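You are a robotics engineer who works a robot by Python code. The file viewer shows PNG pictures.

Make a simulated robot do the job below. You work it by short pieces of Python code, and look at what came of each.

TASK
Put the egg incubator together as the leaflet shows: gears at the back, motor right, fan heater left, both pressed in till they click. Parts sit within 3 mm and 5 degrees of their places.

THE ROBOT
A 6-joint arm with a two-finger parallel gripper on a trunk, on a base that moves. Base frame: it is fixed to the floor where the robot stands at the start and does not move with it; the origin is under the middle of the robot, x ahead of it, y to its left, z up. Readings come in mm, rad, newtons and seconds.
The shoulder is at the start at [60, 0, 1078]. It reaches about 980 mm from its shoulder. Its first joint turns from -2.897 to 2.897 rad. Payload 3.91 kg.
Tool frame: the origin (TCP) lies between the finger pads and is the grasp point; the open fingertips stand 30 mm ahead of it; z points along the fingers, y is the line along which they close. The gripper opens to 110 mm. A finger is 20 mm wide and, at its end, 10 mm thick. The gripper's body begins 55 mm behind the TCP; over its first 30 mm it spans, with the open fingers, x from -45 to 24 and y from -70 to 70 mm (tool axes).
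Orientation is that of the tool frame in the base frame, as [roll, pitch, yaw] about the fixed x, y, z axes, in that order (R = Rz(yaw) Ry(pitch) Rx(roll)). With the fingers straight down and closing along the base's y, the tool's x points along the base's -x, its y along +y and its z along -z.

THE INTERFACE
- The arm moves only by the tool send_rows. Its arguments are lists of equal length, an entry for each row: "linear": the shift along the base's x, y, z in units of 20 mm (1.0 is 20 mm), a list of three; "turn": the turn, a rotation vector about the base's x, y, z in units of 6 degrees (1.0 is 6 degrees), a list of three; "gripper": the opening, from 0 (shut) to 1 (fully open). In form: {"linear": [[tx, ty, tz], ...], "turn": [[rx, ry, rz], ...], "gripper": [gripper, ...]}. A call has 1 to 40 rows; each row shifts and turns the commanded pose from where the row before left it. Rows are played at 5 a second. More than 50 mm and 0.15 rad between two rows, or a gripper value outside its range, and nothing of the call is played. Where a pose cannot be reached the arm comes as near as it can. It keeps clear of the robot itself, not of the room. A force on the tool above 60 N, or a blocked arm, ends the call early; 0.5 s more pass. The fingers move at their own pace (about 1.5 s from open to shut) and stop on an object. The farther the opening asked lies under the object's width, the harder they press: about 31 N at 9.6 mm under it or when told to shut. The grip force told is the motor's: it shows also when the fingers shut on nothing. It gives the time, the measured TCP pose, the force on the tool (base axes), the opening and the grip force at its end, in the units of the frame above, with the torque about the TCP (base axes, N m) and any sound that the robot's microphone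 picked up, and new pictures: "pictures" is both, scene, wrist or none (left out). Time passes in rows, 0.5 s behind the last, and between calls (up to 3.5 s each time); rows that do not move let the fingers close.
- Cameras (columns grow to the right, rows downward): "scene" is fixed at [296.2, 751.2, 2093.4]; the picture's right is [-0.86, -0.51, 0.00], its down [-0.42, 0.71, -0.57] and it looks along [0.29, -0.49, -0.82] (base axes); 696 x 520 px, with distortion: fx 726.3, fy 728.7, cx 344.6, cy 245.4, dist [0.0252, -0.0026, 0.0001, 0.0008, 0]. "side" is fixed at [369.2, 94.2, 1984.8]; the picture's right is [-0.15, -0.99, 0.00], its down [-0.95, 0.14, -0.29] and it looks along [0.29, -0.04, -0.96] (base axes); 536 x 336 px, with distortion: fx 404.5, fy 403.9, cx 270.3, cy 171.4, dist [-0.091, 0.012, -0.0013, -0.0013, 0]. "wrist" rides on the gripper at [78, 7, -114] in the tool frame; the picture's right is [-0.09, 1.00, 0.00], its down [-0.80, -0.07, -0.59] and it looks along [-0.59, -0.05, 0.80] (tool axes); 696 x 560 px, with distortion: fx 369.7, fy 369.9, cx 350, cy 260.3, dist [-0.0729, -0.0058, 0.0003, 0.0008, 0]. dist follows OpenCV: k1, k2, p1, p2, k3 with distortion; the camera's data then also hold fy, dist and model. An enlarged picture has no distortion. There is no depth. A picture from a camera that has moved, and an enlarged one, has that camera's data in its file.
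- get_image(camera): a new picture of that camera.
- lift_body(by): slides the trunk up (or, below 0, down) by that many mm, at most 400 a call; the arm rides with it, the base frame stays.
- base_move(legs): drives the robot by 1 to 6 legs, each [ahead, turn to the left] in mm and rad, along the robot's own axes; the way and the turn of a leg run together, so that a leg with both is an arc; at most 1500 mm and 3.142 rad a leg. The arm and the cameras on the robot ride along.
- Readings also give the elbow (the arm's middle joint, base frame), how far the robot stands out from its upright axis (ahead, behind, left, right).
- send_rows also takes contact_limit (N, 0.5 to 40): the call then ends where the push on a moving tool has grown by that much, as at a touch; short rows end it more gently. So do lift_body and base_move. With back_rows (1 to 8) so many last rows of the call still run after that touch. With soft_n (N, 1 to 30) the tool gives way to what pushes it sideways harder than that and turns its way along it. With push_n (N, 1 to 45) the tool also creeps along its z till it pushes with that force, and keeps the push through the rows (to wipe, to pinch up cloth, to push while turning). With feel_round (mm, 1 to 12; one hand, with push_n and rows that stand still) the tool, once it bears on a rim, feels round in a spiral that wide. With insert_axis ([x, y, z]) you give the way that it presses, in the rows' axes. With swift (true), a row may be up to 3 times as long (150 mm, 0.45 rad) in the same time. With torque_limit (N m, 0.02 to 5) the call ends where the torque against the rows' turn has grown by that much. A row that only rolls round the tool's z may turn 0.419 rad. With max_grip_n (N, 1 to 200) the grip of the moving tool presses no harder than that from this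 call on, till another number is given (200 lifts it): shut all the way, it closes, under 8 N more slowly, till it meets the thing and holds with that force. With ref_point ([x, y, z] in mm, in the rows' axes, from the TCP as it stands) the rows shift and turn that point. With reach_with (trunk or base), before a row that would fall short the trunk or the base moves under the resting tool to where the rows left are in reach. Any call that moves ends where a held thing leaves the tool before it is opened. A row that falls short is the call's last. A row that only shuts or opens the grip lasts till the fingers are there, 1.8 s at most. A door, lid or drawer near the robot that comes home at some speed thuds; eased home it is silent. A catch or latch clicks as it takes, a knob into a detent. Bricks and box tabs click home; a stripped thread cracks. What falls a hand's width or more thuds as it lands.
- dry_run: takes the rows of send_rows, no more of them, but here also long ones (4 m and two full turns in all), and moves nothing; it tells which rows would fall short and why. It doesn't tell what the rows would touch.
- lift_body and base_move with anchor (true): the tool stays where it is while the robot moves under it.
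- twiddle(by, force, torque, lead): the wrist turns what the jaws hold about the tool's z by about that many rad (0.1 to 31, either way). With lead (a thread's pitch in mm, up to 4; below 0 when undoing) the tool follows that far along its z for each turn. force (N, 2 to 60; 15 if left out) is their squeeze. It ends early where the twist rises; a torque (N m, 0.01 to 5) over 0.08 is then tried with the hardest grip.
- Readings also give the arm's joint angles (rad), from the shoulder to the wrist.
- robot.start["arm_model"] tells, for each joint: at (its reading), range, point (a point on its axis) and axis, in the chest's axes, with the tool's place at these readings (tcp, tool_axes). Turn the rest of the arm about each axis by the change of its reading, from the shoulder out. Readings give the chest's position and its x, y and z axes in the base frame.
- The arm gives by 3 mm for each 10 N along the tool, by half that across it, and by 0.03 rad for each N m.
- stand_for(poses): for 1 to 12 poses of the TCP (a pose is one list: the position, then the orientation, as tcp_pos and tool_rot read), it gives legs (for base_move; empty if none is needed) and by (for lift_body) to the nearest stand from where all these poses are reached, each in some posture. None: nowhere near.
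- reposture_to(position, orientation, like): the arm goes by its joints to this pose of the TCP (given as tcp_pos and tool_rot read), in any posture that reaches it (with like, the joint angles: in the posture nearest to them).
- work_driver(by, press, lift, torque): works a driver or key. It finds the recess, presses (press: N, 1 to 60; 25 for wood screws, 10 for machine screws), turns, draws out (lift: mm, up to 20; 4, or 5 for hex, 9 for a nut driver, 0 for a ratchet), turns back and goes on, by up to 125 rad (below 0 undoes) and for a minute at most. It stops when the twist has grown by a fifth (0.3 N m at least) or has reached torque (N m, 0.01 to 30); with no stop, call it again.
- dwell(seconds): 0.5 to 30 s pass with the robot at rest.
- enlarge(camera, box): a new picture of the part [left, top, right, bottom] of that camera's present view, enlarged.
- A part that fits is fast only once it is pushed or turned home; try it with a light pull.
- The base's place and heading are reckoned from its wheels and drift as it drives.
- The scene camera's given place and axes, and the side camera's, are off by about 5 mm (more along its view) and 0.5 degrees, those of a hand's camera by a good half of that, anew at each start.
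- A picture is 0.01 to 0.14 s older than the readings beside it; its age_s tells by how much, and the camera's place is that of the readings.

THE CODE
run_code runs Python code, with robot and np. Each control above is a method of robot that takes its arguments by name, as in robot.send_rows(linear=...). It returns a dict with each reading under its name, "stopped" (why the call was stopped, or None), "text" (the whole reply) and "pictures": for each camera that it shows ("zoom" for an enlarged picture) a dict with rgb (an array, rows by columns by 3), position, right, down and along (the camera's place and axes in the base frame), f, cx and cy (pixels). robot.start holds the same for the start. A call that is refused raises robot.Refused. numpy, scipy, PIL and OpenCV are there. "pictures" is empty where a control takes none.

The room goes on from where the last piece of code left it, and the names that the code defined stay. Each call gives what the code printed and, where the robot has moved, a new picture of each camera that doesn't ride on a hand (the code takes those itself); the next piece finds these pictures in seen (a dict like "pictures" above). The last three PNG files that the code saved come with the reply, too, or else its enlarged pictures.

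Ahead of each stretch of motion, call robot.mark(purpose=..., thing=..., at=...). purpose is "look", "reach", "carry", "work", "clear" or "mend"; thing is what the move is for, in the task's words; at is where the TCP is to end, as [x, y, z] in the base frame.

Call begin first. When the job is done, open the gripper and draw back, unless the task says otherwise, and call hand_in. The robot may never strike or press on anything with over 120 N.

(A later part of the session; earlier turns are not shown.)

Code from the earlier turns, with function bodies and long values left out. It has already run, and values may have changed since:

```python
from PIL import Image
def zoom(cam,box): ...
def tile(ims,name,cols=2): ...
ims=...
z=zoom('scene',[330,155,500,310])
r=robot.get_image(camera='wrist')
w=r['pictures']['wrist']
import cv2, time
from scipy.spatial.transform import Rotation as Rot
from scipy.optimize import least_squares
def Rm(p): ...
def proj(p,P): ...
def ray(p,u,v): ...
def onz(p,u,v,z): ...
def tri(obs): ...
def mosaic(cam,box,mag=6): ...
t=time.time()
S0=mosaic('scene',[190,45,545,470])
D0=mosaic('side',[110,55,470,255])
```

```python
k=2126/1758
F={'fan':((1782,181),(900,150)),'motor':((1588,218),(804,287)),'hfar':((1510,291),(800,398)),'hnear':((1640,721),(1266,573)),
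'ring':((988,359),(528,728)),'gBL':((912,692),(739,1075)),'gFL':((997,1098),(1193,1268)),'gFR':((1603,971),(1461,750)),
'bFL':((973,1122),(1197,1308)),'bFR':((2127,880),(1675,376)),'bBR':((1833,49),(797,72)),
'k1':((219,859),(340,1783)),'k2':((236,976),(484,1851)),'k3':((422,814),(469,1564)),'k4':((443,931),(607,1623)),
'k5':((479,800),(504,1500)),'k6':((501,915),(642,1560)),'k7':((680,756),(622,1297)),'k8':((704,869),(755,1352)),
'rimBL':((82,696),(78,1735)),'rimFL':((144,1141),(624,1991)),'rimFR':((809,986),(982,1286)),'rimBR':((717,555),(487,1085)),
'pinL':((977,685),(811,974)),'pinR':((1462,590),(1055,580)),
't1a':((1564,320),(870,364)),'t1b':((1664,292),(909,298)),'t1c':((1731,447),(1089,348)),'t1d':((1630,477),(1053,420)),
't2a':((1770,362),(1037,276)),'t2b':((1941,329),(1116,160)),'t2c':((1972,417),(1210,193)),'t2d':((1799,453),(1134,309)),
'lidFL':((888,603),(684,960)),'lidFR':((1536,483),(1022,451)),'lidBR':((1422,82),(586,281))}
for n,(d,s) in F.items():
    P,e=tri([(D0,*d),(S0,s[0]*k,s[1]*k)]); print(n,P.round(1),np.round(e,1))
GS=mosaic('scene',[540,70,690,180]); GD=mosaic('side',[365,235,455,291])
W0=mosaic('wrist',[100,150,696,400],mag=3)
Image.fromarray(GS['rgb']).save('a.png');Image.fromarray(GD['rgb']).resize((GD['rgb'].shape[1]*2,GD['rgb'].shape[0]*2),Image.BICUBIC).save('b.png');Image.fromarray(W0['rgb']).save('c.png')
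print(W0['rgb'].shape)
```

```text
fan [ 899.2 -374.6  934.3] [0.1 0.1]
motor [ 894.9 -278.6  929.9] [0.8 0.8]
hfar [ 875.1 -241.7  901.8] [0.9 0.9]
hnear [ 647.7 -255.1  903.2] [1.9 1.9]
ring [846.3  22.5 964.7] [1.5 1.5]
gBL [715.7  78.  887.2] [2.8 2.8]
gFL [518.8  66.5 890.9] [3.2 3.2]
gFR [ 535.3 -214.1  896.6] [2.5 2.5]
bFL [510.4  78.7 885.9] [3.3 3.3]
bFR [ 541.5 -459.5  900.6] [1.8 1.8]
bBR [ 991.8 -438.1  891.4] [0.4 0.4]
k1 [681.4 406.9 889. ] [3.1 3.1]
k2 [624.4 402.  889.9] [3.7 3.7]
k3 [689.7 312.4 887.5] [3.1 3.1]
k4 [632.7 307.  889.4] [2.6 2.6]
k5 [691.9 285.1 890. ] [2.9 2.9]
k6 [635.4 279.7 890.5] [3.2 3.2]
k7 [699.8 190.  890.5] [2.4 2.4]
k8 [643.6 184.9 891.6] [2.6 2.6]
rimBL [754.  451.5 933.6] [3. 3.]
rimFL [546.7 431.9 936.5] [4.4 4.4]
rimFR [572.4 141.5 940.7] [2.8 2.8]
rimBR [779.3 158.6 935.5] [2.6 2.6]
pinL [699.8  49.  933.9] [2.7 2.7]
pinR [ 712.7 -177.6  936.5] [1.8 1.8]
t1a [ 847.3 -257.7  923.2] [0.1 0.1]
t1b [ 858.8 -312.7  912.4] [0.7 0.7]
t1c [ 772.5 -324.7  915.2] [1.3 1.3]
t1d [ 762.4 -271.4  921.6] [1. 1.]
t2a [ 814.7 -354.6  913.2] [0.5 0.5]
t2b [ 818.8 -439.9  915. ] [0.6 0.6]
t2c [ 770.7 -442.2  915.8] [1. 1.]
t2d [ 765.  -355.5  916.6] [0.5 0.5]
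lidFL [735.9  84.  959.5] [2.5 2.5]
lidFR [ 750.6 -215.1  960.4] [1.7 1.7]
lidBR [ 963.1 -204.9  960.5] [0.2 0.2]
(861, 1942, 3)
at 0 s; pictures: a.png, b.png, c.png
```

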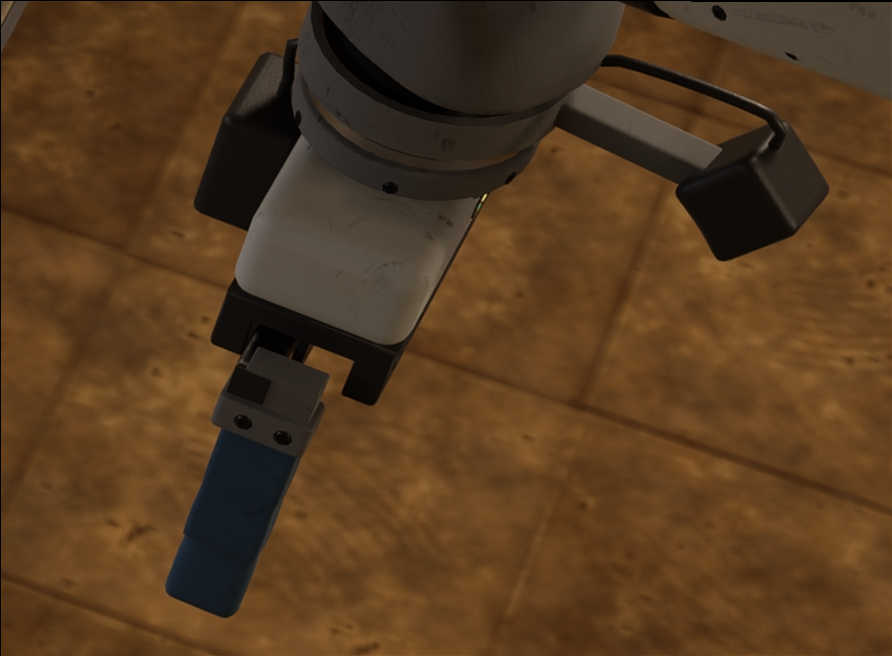

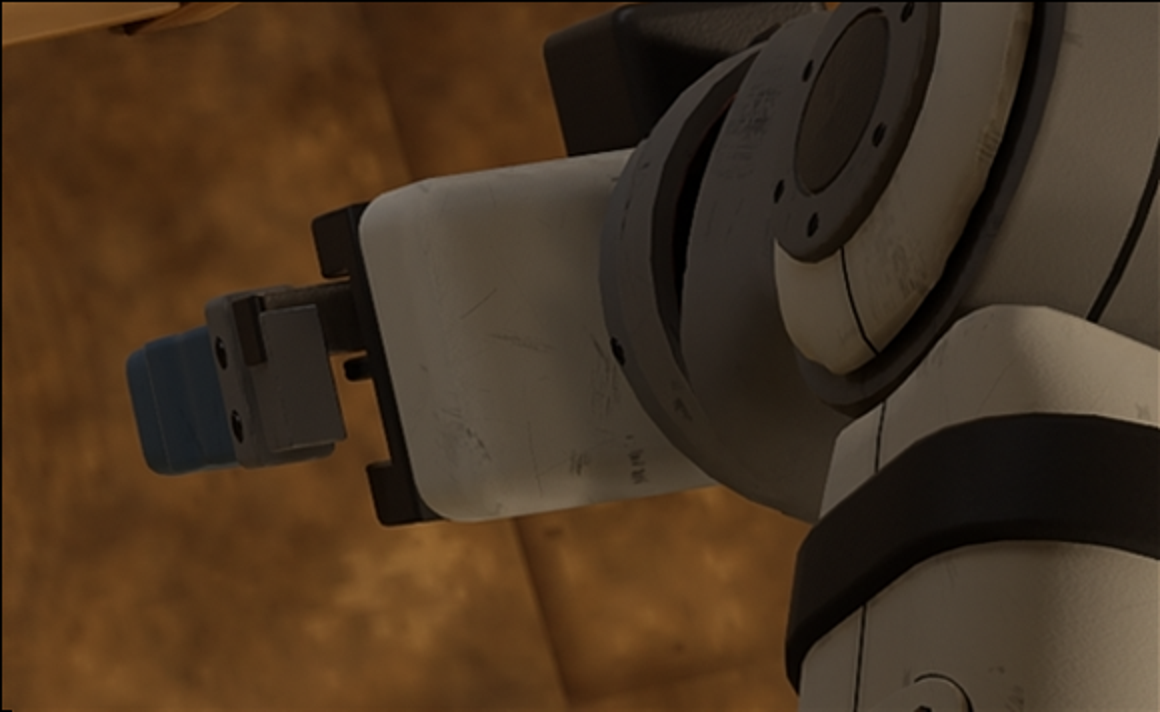

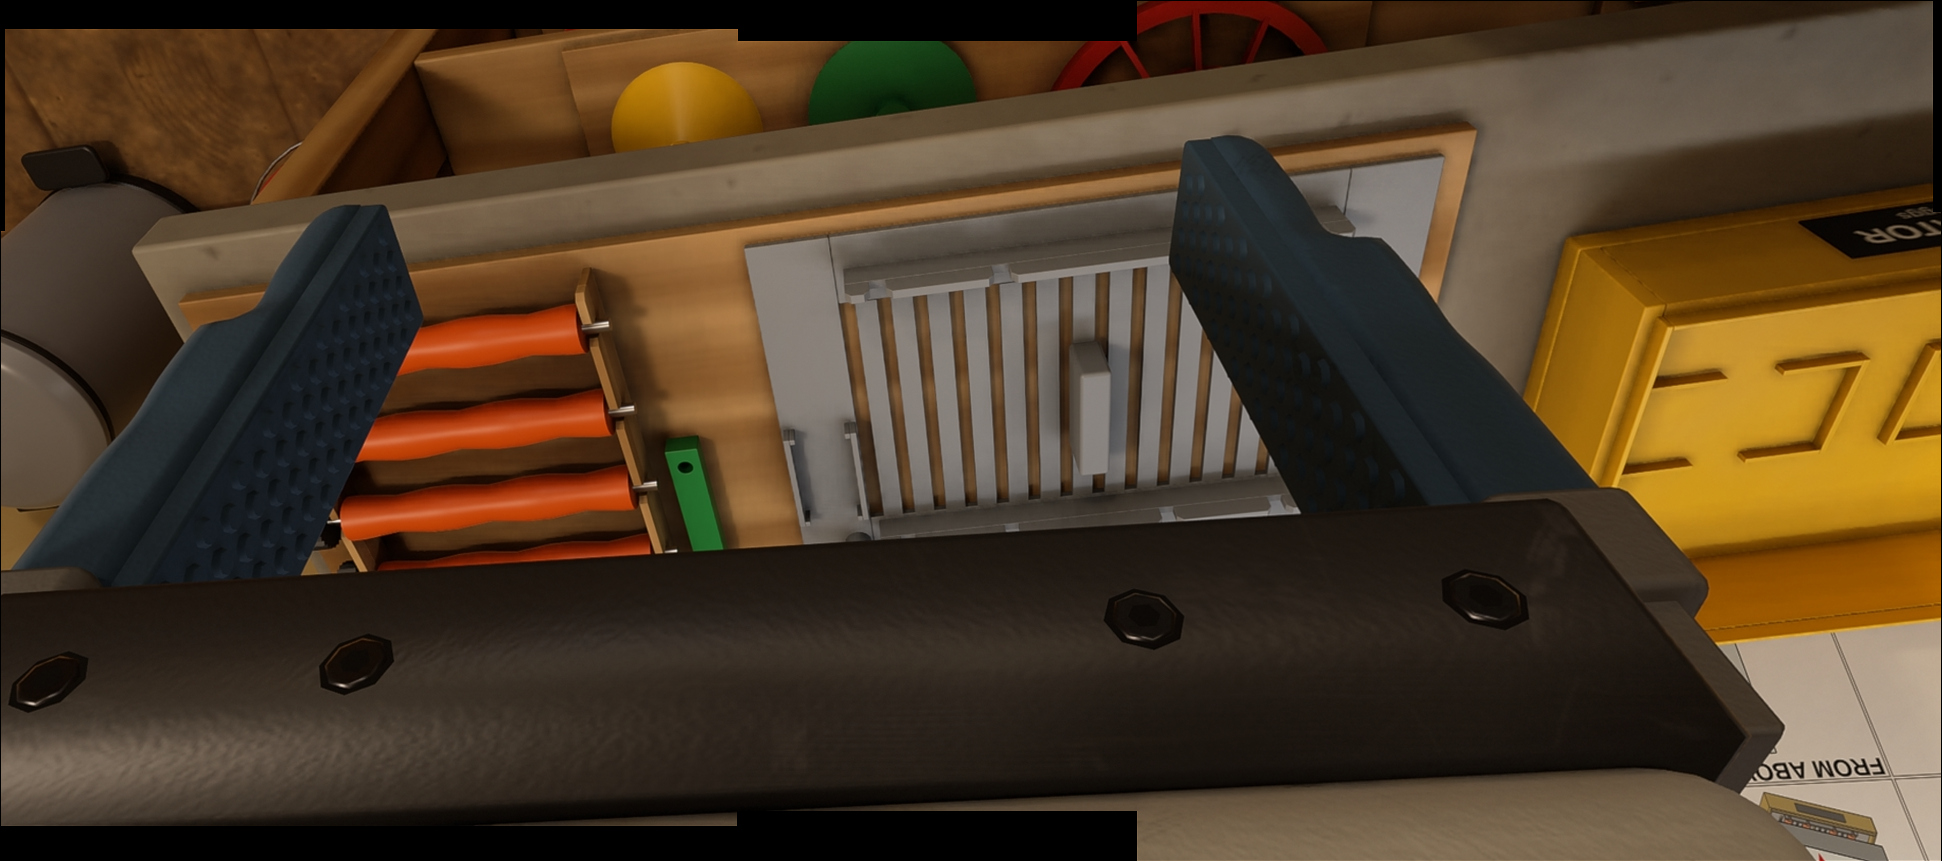

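```python
def pose(r): return np.array(r['tcp_pos'],float),Rot.from_euler('xyz',r['tool_rot']).as_matrix()
p0,R0=pose(robot.start)
print(robot.start['tcp_pos'],robot.start['tool_rot'])
for t in [(10,-55.15,30),(-10,-55.15,30),(10,55.15,30),(-10,55.15,30)]:
    print(t,proj(W0,p0+R0@np.array(t)).round(1))
for t in [(10,65,30),(-10,65,30)]:
    print(t,proj(GS,p0+R0@np.array(t)).round(1),2*proj(GD,p0+R0@np.array(t)).round(1))
for s,d in [((243,421),(221,353)),((283,437),(237,425)),((390,187),(617,351))]:
    P,e=tri([(GS,*s),(GD,d[0]/2,d[1]/2)]);print(R0.T@(P-p0),e)
def crop(p,c,half=40,sc=4,marks=(),lab=None):
    x0,y0=int(round(c[0]))-half,int(round(c[1]))-half
    M=np.array([[sc,0,-x0*sc],[0,sc,-y0*sc]],float)
    im=cv2.warpAffine(p['rgb'],M,(2*half*sc,2*half*sc),flags=cv2.INTER_CUBIC)
    im=np.clip(255*(im/255.)**0.75,0,255).astype(np.uint8)
    for m in marks:
        u,v=int(round((m[0]-x0)*sc)),int(round((m[1]-y0)*sc))
        for dx,dy in((1,0),(-1,0),(0,1),(0,-1)): cv2.line(im,(u+4*dx,v+4*dy),(u+12*dx,v+12*dy),(0,255,255),1)
    if lab: cv2.putText(im,lab,(2,12),0,0.45,(255,255,255),1)
    return im
names=['fan','motor','hfar','hnear','gBL','gFL','gFR','bFL','bFR','bBR','k1','k2','k3','k4','k5','k6','k7','k8','pinL','pinR','lidFL']
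ims=[]
for n in names:
    d,s=F[n]; s=(s[0]*k,s[1]*k)
    ims+= [crop(D0,d,20,5,[d],n+' D'),crop(S0,s,25,4,[s],n+' S')]
tile(ims,'a.png',cols=6)
```

```text
[383.1, -192.6, 1177.6] [3.141, -0.001, 3.141]
(10, -55.15, 30) [395.9 196.9]
(-10, -55.15, 30) [434.9 313.8]
(10, 55.15, 30) [1177.8  133.6]
(-10, 55.15, 30) [1161.9  259.1]
(10, 65, 30) [202.2 634.1] [172.6 476.8]
(-10, 65, 30) [135.2 606.2] [146.  355.6]
[ -2.62510989  78.64663531 -64.69172779] [3.3040435299727866, 3.3040435299727617]
[  8.16638222  78.5811121  -64.55308358] [3.5332810936606385, 3.5332810936607055]
[   6.67467998   40.55381026 -121.80669667] [3.297104031216667, 3.2971040312165107]
at 0 s; pictures: a.png
```

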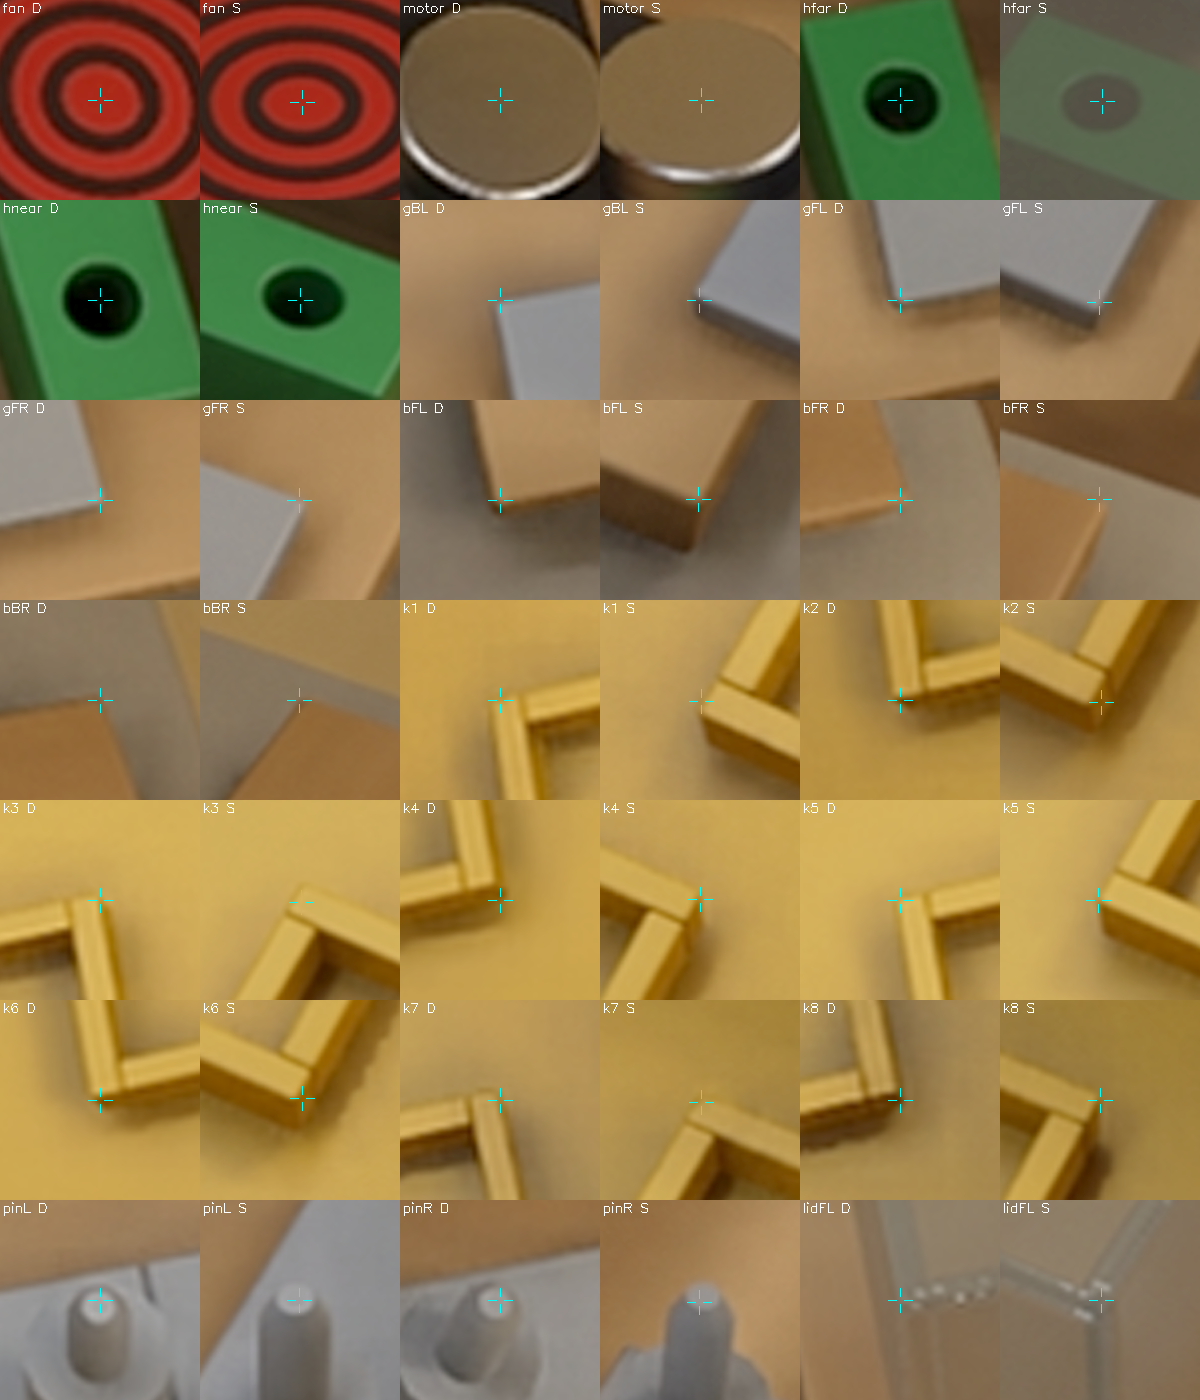

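```python
corr={'fan':((1,-1),(0,1)),'motor':((0,-2),(-1,-6)),'hfar':((1,0),(-1,1)),'hnear':((2,0),(4,-3)),'gBL':((-4,1),(0,-2)),'gFL':((-2,0),(-1,10)),'gFR':((0,0),(5,0)),
'bFL':((-1,3),(-1,0)),'bFR':((3,0),(9,2)),'bBR':((0,-2),(2,1)),'k1':((-7,0),(4,0)),'k2':((0,-6),(-10,0)),'k3':((0,-3),(-1,-18)),'k4':((-1,-18),(1,-1)),
'k5':((-2,-2),(4,-1)),'k6':((-2,-6),(-4,-3)),'k7':((0,-8),(2,-2)),'k8':((-2,-7),(1,1)),'pinL':((-2,5),(-3,0)),'pinR':((-4,2),(2,-3))}
# observations: (cam, pic(meta), name, uv, toolpose or None, epoch, sigma)
OBS=[]
def meta(p): return {k:v for k,v in p.items() if k!='rgb'}
def add(cam,p,name,uv,tp=None,ep=1,sig=0.8): OBS.append(dict(cam=cam,p=meta(p),n=name,uv=np.array(uv,float),tp=tp,ep=ep,sig=sig))
for n,(cd,cs_) in corr.items():
    d,s=F[n]; add('side',D0,n,np.array(d)+np.array(cd)/5); add('scene',S0,n,np.array(s)*k+np.array(cs_)/4)
TP0=(p0,R0)
for n,uv in {'gFL':(1444,156),'gFR':(745,248),'bFL':(1476,129),'bFR':(180,303),'hnear':(685,467),'k6':(1868,359),'k5':(1823,450)}.items(): add('wrist',W0,n,uv,TP0,0,1.5)
# tool points: names start with @ ; (name,width)
for n,s,d in [('@s+-',(243,421),(221,353)),('@s++',(283,437),(237,425))]:
    add('scene',GS,(n,110.3),s,TP0,0); add('side',GD,(n,110.3),np.array(d)/2,TP0,0)
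for n,uv in {'@t-+':(385,206),'@t--':(423,317),'@t++':(1186,142),'@t+-':(1169,262)}.items(): add('wrist',W0,(n,110.3),uv,TP0,0,2.0)
LEVEL=[['gBL','gFL','gFR'],['bFL','bFR','bBR'],['k%d'%i for i in range(1,9)],['pinL','pinR'],['hfar','hnear']]
CAL={c:np.zeros(6) for c in('scene','side','wrist')}
def fix(p,cam,d=None):
    d=CAL[cam] if d is None else d
    R=Rm(p); q=dict(p); q['position']=np.array(p['position'])+R.T@d[:3]
    R2=Rot.from_rotvec(d[3:]/1000).as_matrix()@R
    q['right'],q['down'],q['along']=R2; return q
def toolpt(n,w,g):
    sy=1 if n[2]=='+' else -1; sx=1 if n[3]=='+' else -1
    if n[1]=='s': return np.array([sx*g[0],sy*(w/2+g[1]),g[2]])
    if n[1]=='t': return np.array([sx*g[3],sy*(w/2+g[4]),g[5]])
PTS={}; ZFIX={}
def BA(verbose=True):
    global G,EP
    names=sorted({o['n'] for o in OBS if isinstance(o['n'],str)})
    names=[n for n in names if sum(o['n']==n for o in OBS)>=2]
    obs=[o for o in OBS if not isinstance(o['n'],str) or o['n'] in names]
    for n in names:
        if n not in PTS: PTS[n]=tri([(fix(o['p'],o['cam']),*o['uv']) for o in OBS if o['n']==n])[0]
    tps=[]; 
    for o in obs:
        if o['tp'] is not None:
            if not any(o['tp'] is t for t in tps): tps.append(o['tp'])
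            o['ti']=[i for i,t in enumerate(tps) if t is o['tp']][0]
        o['R']=Rm(o['p'])
    g0=np.array([5.4,20,-50,9.5,0.3,30]); gs=np.array([2,10,20,1,0.7,0.7])
    x0=np.concatenate([CAL['scene'],CAL['side'],CAL['wrist'],g0,np.zeros(3),np.zeros(6*len(tps))]+[PTS[n] for n in names]); nb=27+6*len(tps)
    idx={n:i for i,n in enumerate(names)}
    def res(x):
        c={'scene':x[:6],'side':x[6:12],'wrist':x[12:18]}; g=x[18:24]; e=x[24:27]; dt=x[27:nb].reshape(-1,6); P=x[nb:].reshape(-1,3); r=[]
        cR={k:Rot.from_rotvec(v[3:]/1000).as_matrix() for k,v in c.items()}; dR=Rot.from_rotvec(dt[:,3:]/1000).as_matrix()
        Re=Rot.from_rotvec([0,0,e[2]/1000]).as_matrix(); te=np.array([e[0],e[1],0])
        for o in obs:
            if isinstance(o['n'],str):
                X=P[idx[o['n']]]
                if o['cam']=='wrist':
                    if o['ep']==0: X=Re.T@(X-te)
                    i=o['ti']; X=o['tp'][0]+dR[i].T@(X-o['tp'][0]-dt[i,:3])
            else:
                t=o['tp'][1]@toolpt(*o['n'],g); i=o['ti']
                if o['cam']=='wrist': X=o['tp'][0]+t
                else:
                    X=o['tp'][0]+dt[i,:3]+dR[i]@t
                    if o['ep']==0: X=Re@X+te
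            p=o['p']; q=cR[o['cam']]@(o['R']@(X-p['position'])-c[o['cam']][:3])
            r.append((np.array([p['f']*q[0]/q[2]+p['cx'],p['f']*q[1]/q[2]+p['cy']])-o['uv'])/o['sig'])
        r=[np.concatenate(r)]
        s=np.array([4,4,8,7,7,7.]); r+=[c['scene']/s,c['side']/s,c['wrist']/(0.6*s),(g-g0)/gs,e/EPS,(dt/np.array([.3,.3,.3,1,1,1])).ravel()]
        for L in LEVEL:
            z=np.array([P[idx[n],2] for n in L if n in idx]); r.append((z-z.mean())/0.2)
        for n,(z,s_) in ZFIX.items(): r.append([(P[idx[n],2]-z)/s_])
        return np.concatenate(r)
    sol=least_squares(res,x0,loss='soft_l1',f_scale=2.0,x_scale='jac'); x=sol.x
    CAL.update(scene=x[:6],side=x[6:12],wrist=x[12:18]); G=x[18:24];EP=x[24:27]
    cov=np.linalg.inv(sol.jac.T@sol.jac); sd=np.sqrt(np.diag(cov))
    for n in names: PTS[n]=x[nb+3*idx[n]:nb+3*idx[n]+3]
    rr=sol.fun[:2*len(obs)].reshape(-1,2)
    print('rms',rr.std().round(2),{k:v.round(1).tolist() for k,v in CAL.items()},'G',G.round(1),'EP',EP.round(1))
    print('bad',[(o['cam'],o['n'],o.get('ti'),(r*o['sig']).round(1).tolist()) for o,r in zip(obs,rr) if np.linalg.norm(r)>2.5])
    if verbose:
        print('dt',x[27:nb].reshape(-1,6).round(1))
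        for n in names: print(n,PTS[n].round(1),sd[nb+3*idx[n]:nb+3*idx[n]+3].round(1))
EPS=np.array([.01,.01,.01])
BA()
s=robot.start['pictures']['scene'];d=robot.start['pictures']['side']
sf,df=fix(s,'scene'),fix(d,'side');Sf,Df=fix(S0,'scene'),fix(D0,'side')
print('table corner',tri([(Df,2165,925),(Sf,1732*k,390*k)]))
print('label end',tri([(Df,1294,1170),(Sf,1222*k,1600*k)]))
print('shelf',tri([(Df,1734,1060),(Sf,1465*k,1052*k)]),tri([(Df,1644,1115),(Sf,1405*k,1259*k)]))
for z in (200,300,400): print(z,onz(df,300,313,z),onz(sf,510,455,z))
print(robot.stand_for(poses=[[899,-375,935,np.pi,0,np.pi],[899,-375,1050,np.pi,0,np.pi],[660,380,910,np.pi,0,np.pi]])['text'])
```

```text
rms 0.42 {'scene': [-2.8, 2.9, 4.5, -0.1, 3.2, -3.2], 'side': [-0.5, 3.4, -2.0, -3.5, -3.0, 3.8], 'wrist': [0.2, -1.6, 2.5, 3.4, -0.6, 0.5]} G [  5.5  16.3 -47.7   9.4   0.4  29.8] EP [ 0. -0. -0.]
bad []
dt [[ 0.  -0.   0.  -0.  -0.2  0. ]]
bBR [1009.8 -454.6  866.4] [4.  2.6 3. ]
bFL [516.   75.2 866.5] [1.4 1.7 3. ]
bFR [ 550.5 -482.8  866.5] [1.6 2.1 3. ]
fan [ 915.7 -390.7  908.3] [3.4 2.2 3.1]
gBL [723.7  75.4 870.5] [2.4 1.8 3. ]
gFL [524.6  63.  870.5] [1.4 1.6 3. ]
gFR [ 542.6 -225.9  870.5] [1.4 1.2 3. ]
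hfar [ 889.5 -253.1  877.8] [3.2 1.7 3.1]
hnear [ 657.6 -267.8  877.8] [1.9 1.4 3.1]
k1 [687.5 408.3 875.4] [2.5 3.3 3.1]
k2 [630.7 403.4 875.3] [2.2 3.2 3.1]
k3 [696.4 312.5 875.3] [2.4 2.8 3.1]
k4 [639.4 307.3 875.2] [2.1 2.8 3.1]
k5 [698.7 285.1 875.3] [2.4 2.7 3.1]
k6 [642.2 279.7 875.3] [2.1 2.7 3.1]
k7 [707.4 188.9 875.3] [2.3 2.3 3.1]
k8 [650.7 183.7 875.3] [2.  2.2 3.1]
motor [ 909.5 -290.3  907.7] [3.3 1.9 3.1]
pinL [708.   45.6 915.8] [2.2 1.7 2.9]
pinR [ 722.4 -186.   915.8] [2.2 1.4 2.9]
table corner (array([ 528.03473759, -500.50894933,  854.19210939]), [0.616038521504322, 0.6160385215044489])
label end (array([ 547.47019986, -177.66297734,  101.74778529]), [0.4797167878359995, 0.4797167878361178])
shelf (array([ 555.42360346, -457.53399897,  327.36002709]), [0.041600355323729056, 0.04160035532366008]) (array([ 553.90465617, -457.95947398,   86.33232261]), [2.8091960059414482, 2.809196005941588])
200 [270.74915679 -25.1727988  200.        ] [260.04276565 -10.90343341 200.        ]
300 [276.05157893 -18.42877786 300.        ] [262.08975375  29.53276893 300.        ]
400 [281.35400108 -11.68475692 400.        ] [264.13674185  69.96897126 400.        ]
legs: [[0.0, -0.588], [270.4, 0.0], [0.0, 0.588]]
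by: 100.0
at 0 s; pictures: scene, side
```

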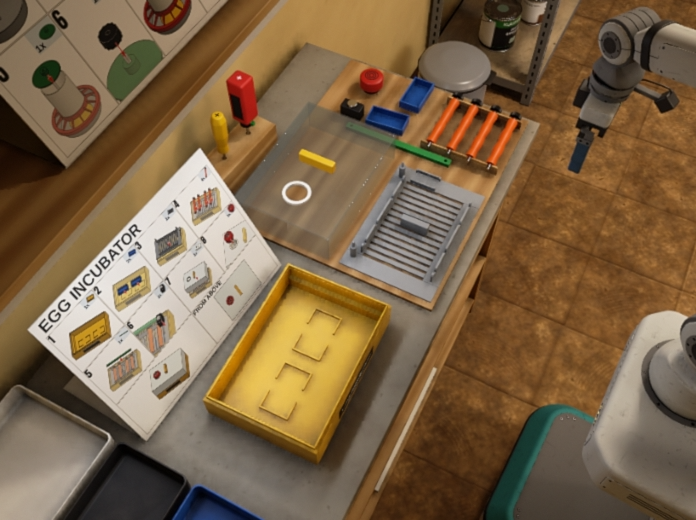

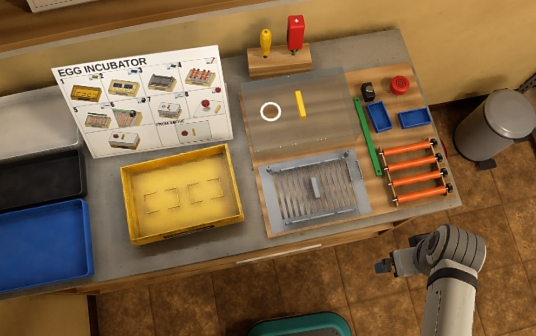

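```python
za=zoom('side',[0,0,330,207]); zb=zoom('scene',[0,0,440,330])
Image.fromarray(za['rgb']).resize((za['rgb'].shape[1]*2,za['rgb'].shape[0]*2)).save('a.png');Image.fromarray(zb['rgb']).save('b.png')
def Rdown(yaw): return Rot.from_euler('xyz',[np.pi,0,np.pi+np.radians(yaw)]).as_matrix()
def dry(seq,p=None,R=None):
    p=p0 if p is None else p; R=R0 if R is None else R; L=[];T=[]
    for q,y in seq:
        q=np.array(q,float); R2=Rdown(y); L.append(((q-p)/20).tolist()); T.append((Rot.from_matrix(R2@R.T).as_rotvec(degrees=True)/6).tolist()); p,R=q,R2
    return robot.dry_run(linear=L,turn=T,gripper=[1]*len(L))['text']
o=np.array([216,-67,0])
print(dry([(np.array(q)-o,y) for q,y in [((916,-391,1050),0),((916,-391,910),0),((810,-410,900),-86),((660,360,1000),-85),((660,360,900),0),((660,360,900),95),((580,-380,910),0),((580,-380,910),-86),((633,-75,900),4)]]))
```

```text
every row is in reach
at 0 s; pictures: scene, side, a.png, b.png
```

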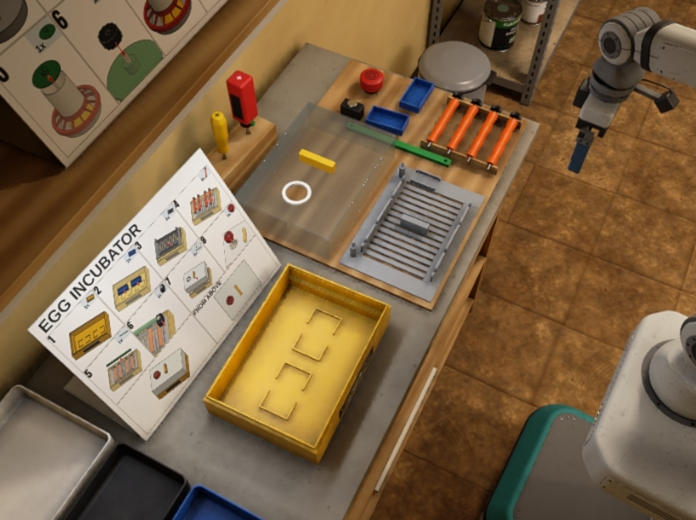

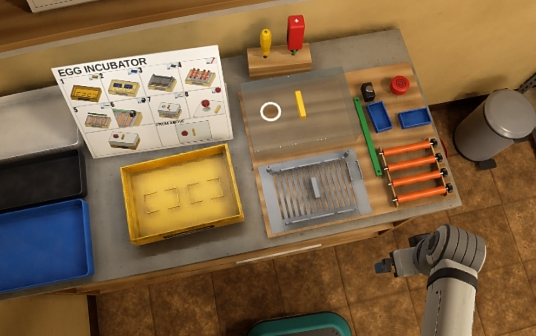

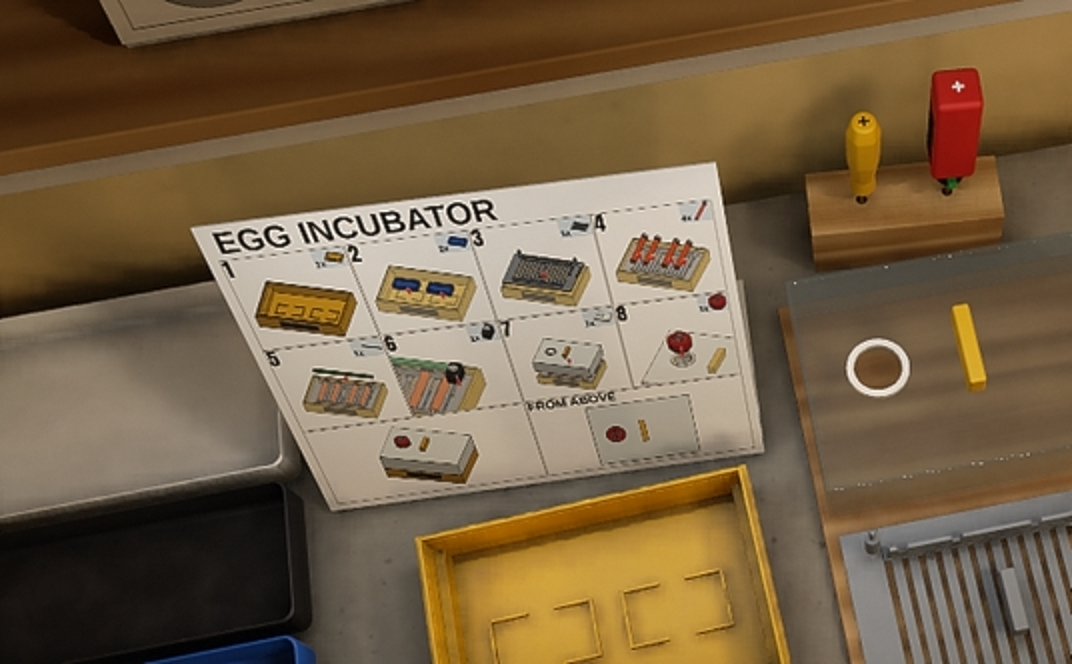

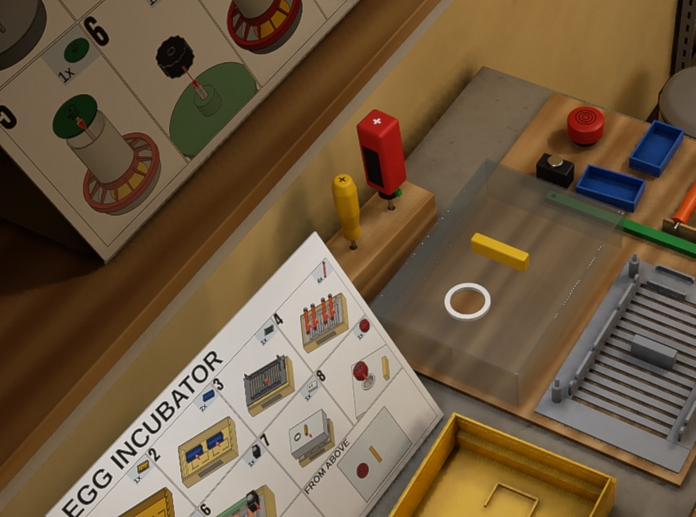

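```python
A_,B_=fix(za,'side'),fix(zb,'scene')
for n,a,b in [('shelf leaflet',(126,45),(105,261)),('leaflet TR',(716,163),(315,232)),('leaflet BR',(764,452),(443,414)),('driver',(958,86),(377,121))]:
    print(n,tri([(A_,a[0]/2,a[1]/2),(B_,*b)]))
print('leaflet TL',tri([(A_,191/2,227/2),(sf,28,329)]),tri([(A_,331/2,511/2),(sf,146,440)]))
for n in ['ring','rimBL','rimFL','rimFR','rimBR','t1a','t1b','t1c','t1d','t2a','t2b','t2c','t2d','lidFL','lidFR','lidBR']:
    d,s=F[n];P,e=tri([(Df,*d),(Sf,s[0]*k,s[1]*k)]); print(n,P.round(1),np.round(e[0],1))
def ortho(p,c,yaw=0,half=(60,60),sc=5,grid=10,gam=0.75,lab=None):
    # top view at height c[2]; picture up = local +x, picture left = local +y
    hx,hy=half; H,W=int(2*hx*sc),int(2*hy*sc)
    X,Y=np.meshgrid(hx-np.arange(H)/sc,hy-np.arange(W)/sc,indexing='ij')
    a=np.radians(yaw); P=np.stack([c[0]+X*np.cos(a)-Y*np.sin(a),c[1]+X*np.sin(a)+Y*np.cos(a),np.full_like(X,c[2])],-1)
    uv=proj(p,P).astype(np.float32); im=cv2.remap(p['rgb'],uv[...,0],uv[...,1],cv2.INTER_CUBIC)
    im=np.clip(255*(im/255.)**gam,0,255).astype(np.uint8)
    if grid:
        ov=im.copy()
        for x in range(-int(hx//grid)*grid,int(hx)+1,grid): cv2.line(ov,(0,int(round((hx-x)*sc))),(W,int(round((hx-x)*sc))),(0,255,255) if x else (255,0,255),1)
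        for y in range(-int(hy//grid)*grid,int(hy)+1,grid): cv2.line(ov,(int(round((hy-y)*sc)),0),(int(round((hy-y)*sc)),H),(0,255,255) if y else (255,0,255),1)
        im=cv2.addWeighted(ov,0.35,im,0.65,0)
    if lab: cv2.putText(im,lab,(2,12),0,0.45,(255,255,255),1)
    return im
def wire(p,segs,pad=25,size=600,gam=0.75,col=(0,255,255),lab=None):
    segs=np.array(segs,float); uv=proj(p,segs); lo=uv.reshape(-1,2).min(0)-pad; hi=uv.reshape(-1,2).max(0)+pad
    sc=size/max(hi-lo); M=np.array([[sc,0,-lo[0]*sc],[0,sc,-lo[1]*sc]])
    im=cv2.warpAffine(p['rgb'],M,tuple(int(v) for v in (hi-lo)*sc),flags=cv2.INTER_CUBIC); im=np.clip(255*(im/255.)**gam,0,255).astype(np.uint8); ov=im.copy()
    for a,b in (uv-lo)*sc*16: cv2.line(ov,tuple(int(v) for v in a),tuple(int(v) for v in b),col,1,cv2.LINE_AA,4)
    im=cv2.addWeighted(ov,0.6,im,0.4,0)
    if lab: cv2.putText(im,lab,(2,12),0,0.45,(255,255,255),1)
    return im
def Rz(y): return Rot.from_euler('z',y,degrees=True).as_matrix()
def boxs(c,yaw,lx,ly,z0,z1):
    q=[np.array([c[0],c[1],0])+Rz(yaw)@np.array([a*lx/2,b*ly/2,0]) for a,b in((1,1),(1,-1),(-1,-1),(-1,1))]; s=[]
    for i in range(4):
        for z in (z0,z1): s.append([q[i]+[0,0,z],q[(i+1)%4]+[0,0,z]])
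        s.append([q[i]+[0,0,z0],q[i]+[0,0,z1]])
    return s
def circ(c,r,z,n=36):
    q=[np.array([c[0]+r*np.cos(a),c[1]+r*np.sin(a),z]) for a in np.linspace(0,2*np.pi,n+1)]
    return [[q[i],q[i+1]] for i in range(n)]
tile([ortho(p,(850,-350,888),0,(110,120),3.3) for p in (Df,Sf)],'a.png')
```

```text
shelf leaflet (array([ 882.4421959 ,  433.57202435, 1422.90927605]), [0.7834126346437468, 0.7834126346440246])
leaflet TR (array([ 973.09618984,  135.72698504, 1122.37466346]), [0.28452250483670255, 0.28452250483693986])
leaflet BR (array([822.29970828, 136.0398818 , 864.37475772]), [0.8613839055425938, 0.8613839055426059])
driver (array([1046.75430358,  -78.77063961, 1084.89779606]), [0.1360340749012797, 0.13603407490157918])
leaflet TL (array([ 971.54567605,  555.40491049, 1124.94382097]), [0.3180164960838836, 0.31801649608389154]) (array([821.04560274, 555.49564375, 865.53384114]), [1.2694258921531454, 1.2694258921530635])
ring [856.5  18.9 948.3] 0.1
rimBL [760.1 453.4 922.1] 0.2
rimFL [551.2 433.5 923.4] 0.5
rimFR [578.3 139.5 923.9] 0.4
rimBR [787.7 157.2 920.3] 0.3
t1a [ 861.  -269.3  899.7] 1.0
t1b [ 873.6 -326.3  887.4] 0.0
t1c [ 785.8 -339.5  888.7] 0.1
t1d [ 774.9 -284.1  896.6] 0.4
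t2a [ 829.2 -370.3  886.4] 0.3
t2b [ 834.6 -459.6  885.8] 0.0
t2c [ 785.6 -462.4  885.7] 0.2
t2d [ 778.6 -371.6  889.2] 0.6
lidFL [744.3  81.3 943.1] 0.2
lidFR [ 762.1 -225.7  937.6] 0.3
lidBR [ 977.5 -213.9  940.7] 0.2
at 0 s; pictures: a.png
```

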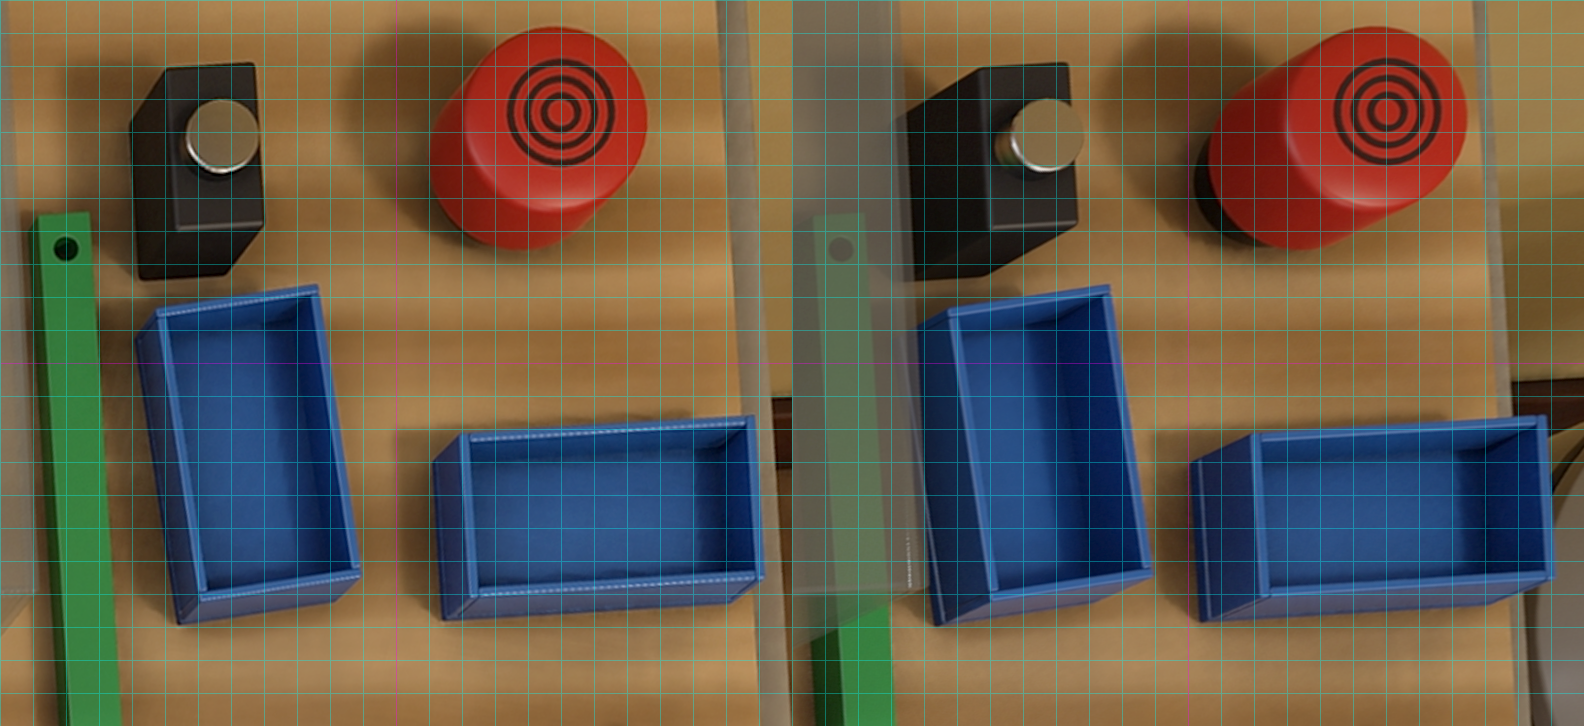

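```python
robot.mark(purpose='reach',thing='first water tray',at=[826,-309,904])
r=robot.base_move(legs=[[113,-0.6],[113,0.6]])
print(r['text'])
```

```text
t: 4.2
tcp_pos: [595.8, -261.4, 1178.1]
tool_rot: [3.141, -0.001, -3.141]
wrist_force: [-0.8, 0.4, -0.5]
ft_torque: [0.03, 0.0, 0.05]
gripper_width: 110.3
finger_force: 0.0
joint angles: [0.539, -0.051, 0.0, 1.986, -0.002, 1.204, -0.538]
elbow: [286.7, -77.0, 1478.4]
trunk travel left (down, up): [-503.0, 107.0]
robot x, y, heading: [211.1, -68.4, 0.007]
stands out: [436.0, 260.0, 263.0, 264.0]
chest position: [210.9, -66.9, 1077.7]
chest axes: [[1.0, 0.0029, 0.0], [-0.0029, 1.0, 0.0003], [0.0, -0.0003, 1.0]]
at 4 s; pictures: scene, side
```

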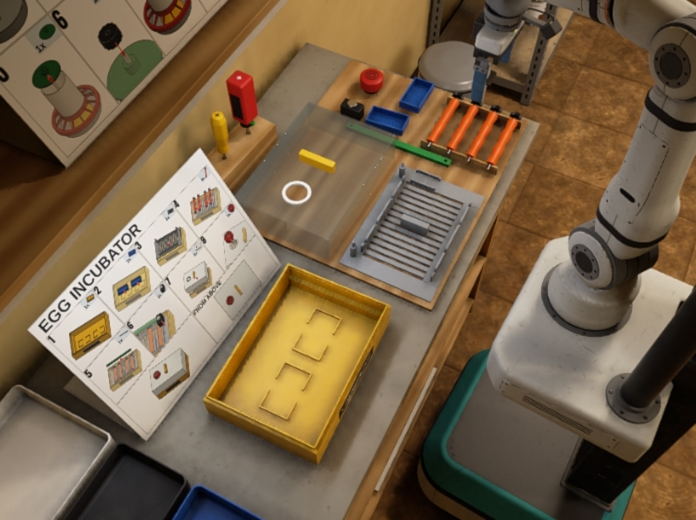

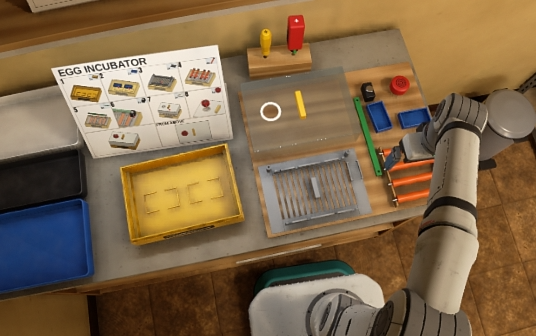

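```python
last=r
def zoomat(cam,P,mag=6):
    b=robot.start['pictures'][cam]; H,W=b['rgb'].shape[:2]; u,v=proj(fix(b,cam),P); tw,th=W/mag,H/mag
    x=min(max(u-tw/2,0),W-tw);y=min(max(v-th/2,0),H-th)
    return zoom(cam,[x,y,x+tw,y+th])
def mosat(cam,Ps,pad=4):
    b=robot.start['pictures'][cam]; uv=proj(fix(b,cam),np.array(Ps,float)); lo=uv.min(0)-pad;hi=uv.max(0)+pad
    H,W=b['rgb'].shape[:2]; c=(lo+hi)/2; h=np.maximum((hi-lo)/2,[W/12,H/12]); lo=np.maximum(c-h,0);hi=np.minimum(c+h,[W,H])
    return mosaic(cam,[*lo,*hi])
SN=[]
def snap(box=(0,0,696,340),mag=3):
    tp=pose(last); c=tp[0]
    Ps=[c+np.array([a,b,h]) for a in(-70,70) for b in(-70,70) for h in(-70,70)]
    s=dict(tp=tp,w=last['gripper_width'],wrist=mosaic('wrist',list(box),mag=mag),scene=mosat('scene',Ps),side=mosat('side',Ps)); SN.append(s); print('snap',len(SN)-1); return s
s=snap()
print(meta(s['scene']))
def predmarks(s,cam,names=None):
    p=fix(s[cam],cam); im=np.clip(255*(p['rgb']/255.)**0.75,0,255).astype(np.uint8); out={}
    pts={n:PTS[n] for n in (names if names is not None else PTS)} if cam=='wrist' else {}
    for n in (['@t++','@t+-','@t-+','@t--'] if cam=='wrist' else ['@s++','@s+-','@s-+','@s--']): pts[n]=s['tp'][0]+s['tp'][1]@toolpt(n,s['w'],G)
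    for n,P in pts.items():
        if (P-p['position'])@p['along']<10: continue
        u,v=proj(p,P)
        if 0<u<im.shape[1] and 0<v<im.shape[0]: out[n]=(u,v)
    return out
def showpred(s,items,name='a.png',half=25,sc=4,cols=6):
    global PEND
    ims=[];PEND=[]
    for cam,n in items:
        m=predmarks(s,cam)
        if n in m:
            c=np.round(m[n]); ims.append(crop(s[cam],c,half,sc,[c],'%d %s %s'%(len(PEND),cam,n))); PEND.append((s,cam,n,c,sc))
    tile(ims,name,cols)
def accept(offs,sig=None):
    for i,o in offs.items():
        s,cam,n,c,sc=PEND[i]; add(cam,s[cam],(n,s['w']) if n[0]=='@' else n,c+np.array(o)/sc,s['tp'],1,sig or (1.2 if cam=='wrist' else 0.8))
Image.fromarray(s['wrist']['rgb']).save('w.png')
showpred(s,[(c,n) for c in('scene','side') for n in('@s++','@s+-')]+[('wrist',n) for n in PTS])
```

```text
snap 0
{'position': array([ 296.2,  751.2, 2093.4]), 'right': array([-0.8575, -0.5144,  0.    ]), 'down': array([-0.4234,  0.7059, -0.5678]), 'along': array([ 0.2921, -0.4869, -0.8232]), 'f': 4357.799999999999, 'cx': np.float64(-528.037037037037), 'cy': np.float64(1463.8581481481478)}
at 4 s; pictures: a.png
```

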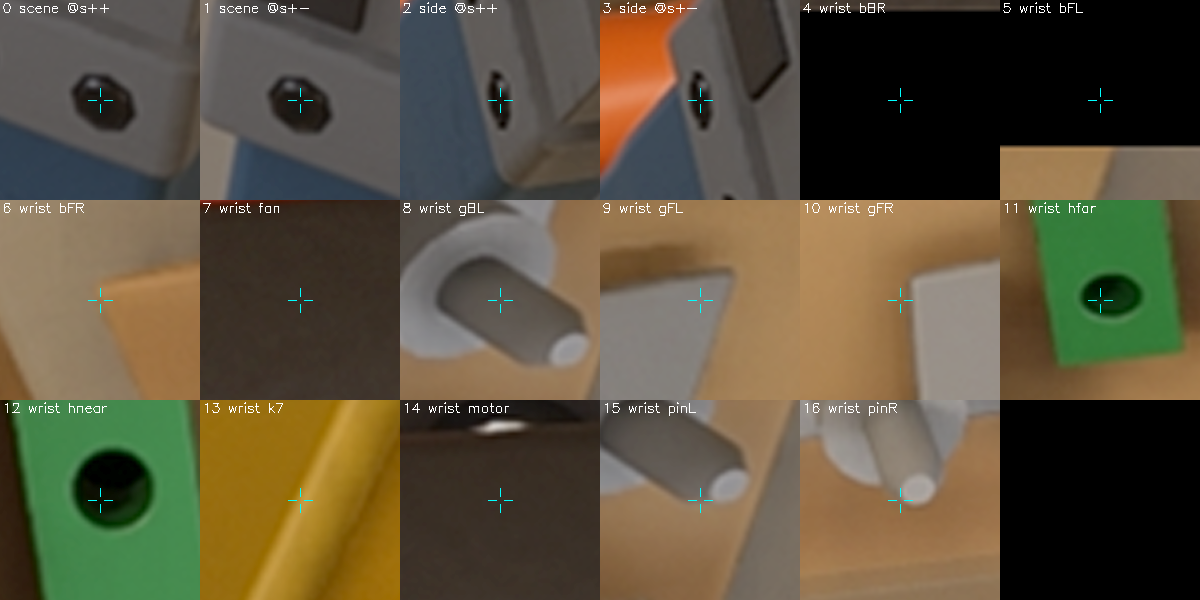

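```python
accept({0:(3,2),1:(-1,4),2:(-1,0),3:(1,0),6:(-3,-12),9:(34,-30),10:(12,-22),11:(11,-5),12:(13,-12),15:(29,-15),16:(18,-12)})
EPS=np.array([3,3,8.]); BA()
def refix():
    global Sf,Df
    Sf,Df=fix(S0,'scene'),fix(D0,'side')
# keep part poses as side-camera pixels, so that they follow the calibration
PIX={'tray1':proj(Df,[825.8,-308.5,888]),'tray2':proj(Df,[806.7,-415.7,888])}
refix(); ZB=PTS['bFL'][2]
t1=onz(Df,*PIX['tray1'],ZB+20); print(t1)
from scipy.spatial.transform import Slerp
grip=110.
def yawof(R): return np.degrees(np.arctan2(-R[1,0],-R[0,0]))
def status(r):
    p,R=pose(r); e=Rot.from_matrix(R@Rdown(yawof(R)).T).as_rotvec(degrees=True)
    extra=[l for l in r['text'].split('\n') if not any(l.startswith(k) for k in('t:','tcp_pos','tool_rot','wrist_force','ft_torque','gripper_width','finger_force','joint','elbow','trunk','robot x','stands','chest'))]
    print('t',r['t'],'p',p,'yaw %.2f'%yawof(R),'tilt',e[:2].round(2),'F',r['wrist_force'],'T',r['ft_torque'],'w',r['gripper_width'],'gf',r['finger_force'],'|',r['stopped'],extra)
def plan(way,R1=None,g1=None,v=220,rad=40,turn=(0,1),gspan=(0,1),start=None,acc=450,vend=None):
    p,R=pose(last) if start is None else start
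    R1=R if R1 is None else (Rdown(R1) if np.isscalar(R1) else R1); g1=grip if g1 is None else g1
    W=[p]+[np.array(w,float) for w in way]; pts=[W[0]]
    for i in range(1,len(W)-1):
        a,b=W[i-1]-W[i],W[i+1]-W[i]; la,lb=np.linalg.norm(a),np.linalg.norm(b)
        A=W[i]+a/la*min(rad,la*0.5); B=W[i]+b/lb*min(rad,lb*0.5)
        pts+=[(1-t)**2*A+2*t*(1-t)*W[i]+t*t*B for t in np.linspace(0,1,15)]
    pts=np.array(pts+[W[-1]]); S=np.r_[0,np.cumsum(np.linalg.norm(np.diff(pts,axis=0),axis=1))]; L=max(S[-1],1e-6)
    rv=Rot.from_matrix(R1@R.T).as_rotvec()
    def sm(u,a,b):
        x=np.clip((u-a)/(b-a),0,1); return 0.5*x+0.5*x*x*(3-2*x)
    u=np.linspace(0,1,801); dth=np.abs(np.gradient(sm(u,*turn),u*L))*np.linalg.norm(rv)
    vv=np.minimum(v,0.66/np.maximum(dth,1e-9)); vv[0]=vv[-1]=0; ds=L/800
    for i in range(1,801): vv[i]=min(vv[i],np.sqrt(vv[i-1]**2+2*acc*ds))
    for i in range(799,-1,-1): vv[i]=min(vv[i],np.sqrt(vv[i+1]**2+2*acc*0.6*ds))
    T=np.r_[0,np.cumsum(ds/((vv[1:]+vv[:-1])/2))]; n=max(1,int(np.ceil(T[-1]/0.2)))
    uu=np.interp(np.linspace(0,T[-1],n+1),T,u); P=np.stack([np.interp(uu*L,S,pts[:,i]) for i in range(3)],-1)
    return dict(linear=(np.diff(P,axis=0)/20).tolist(),turn=(np.diff(sm(uu,*turn))[:,None]*np.degrees(rv)/6).tolist(),gripper=np.clip((grip+(g1-grip)*sm(uu[1:],*gspan))/110,0,1).tolist())
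def send(rows,**kw):
    global last,grip
    n=len(rows['linear'])
    for i in range(0,n,40):
        last=robot.send_rows(**{k:v[i:i+40] for k,v in rows.items()},**kw); grip=rows['gripper'][min(i+39,n-1)]*110
        status(last)
        if last['stopped']: break
    return last
def cat(*rs): return {k:sum((r[k] for r in rs),[]) for k in('linear','turn','gripper')}
def hold(g,n=1): return dict(linear=[[0,0,0]]*n,turn=[[0,0,0]]*n,gripper=[g/110]*n)
rows=plan([[t1[0],t1[1],1030],[t1[0],t1[1],ZB+95]],8.4,60,turn=(0,0.8),gspan=(0,0.6),rad=60)
print(len(rows['linear']),robot.dry_run(**rows)['text'])
robot.mark(purpose='reach',thing='first water tray',at=[float(t1[0]),float(t1[1]),float(ZB+37)])
send(rows); s=snap()
Image.fromarray(s['wrist']['rgb']).resize((1100,int(1100*s['wrist']['rgb'].shape[0]/s['wrist']['rgb'].shape[1]))).save('w.png')
showpred(s,[(c,n) for c in('scene','side') for n in('@s++','@s+-')]+[('wrist',n) for n in list(PTS)+['@t++','@t+-','@t-+','@t--']])
```

```text
rms 0.42 {'scene': [-2.0, 3.3, 4.3, 0.0, 3.9, -2.4], 'side': [0.2, 3.6, -2.4, -3.3, -1.7, 4.7], 'wrist': [0.0, -1.9, 3.0, 5.2, -1.5, -0.5]} G [  5.5  16.5 -47.4   9.4   0.2  29.8] EP [-0.4 -1.   2.5]
bad []
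dt [[-0.  -0.   0.1  0.6  0.6  0.1]
 [ 0.  -0.  -0.1 -0.5 -1.1 -0.2]]
bBR [1009.5 -452.8  867.2] [2.4 1.7 2.3]
bFL [515.6  76.  867.2] [1.1 1.5 2.3]
bFR [ 550.7 -481.5  867.2] [0.9 1.4 2.3]
fan [ 915.4 -389.   909.2] [2.  1.5 2.5]
gBL [723.1  76.4 871.2] [1.3 1.6 2.2]
gFL [524.2  63.8 871.2] [1.  1.5 2.1]
gFR [ 542.4 -224.8  871.3] [0.8 0.7 2.2]
hfar [ 889.1 -251.6  878.7] [1.7 1.  2.2]
hnear [ 657.4 -266.4  878.7] [0.9 0.7 2.2]
k1 [686.5 409.1 876.4] [1.7 2.9 2.3]
k2 [629.8 404.2 876.3] [1.6 2.9 2.3]
k3 [695.5 313.3 876.3] [1.5 2.5 2.3]
k4 [638.6 308.1 876.2] [1.4 2.5 2.3]
k5 [697.9 286.  876.3] [1.5 2.4 2.3]
k6 [641.4 280.5 876.3] [1.4 2.4 2.3]
k7 [706.7 189.9 876.2] [1.4 2.1 2.3]
k8 [650.  184.6 876.2] [1.3 2.  2.3]
motor [ 909.1 -288.8  908.5] [1.9 1.3 2.4]
pinL [707.4  46.7 916.8] [1.1 1.5 2. ]
pinR [ 722.  -184.7  916.8] [1.  0.8 2. ]
[ 826.17256247 -307.60832154  887.17203444]
11 every row is in reach
t 6.9 p [ 827.6 -307.2  961.9] yaw 8.11 tilt [-0.08 -0.07] F [-0.5, -0.1, 0.6] T [-0.04, -0.02, 0.03] w 60.1 gf 0.0 | None []
snap 1
at 7 s; pictures: scene, side, w.png, a.png
```

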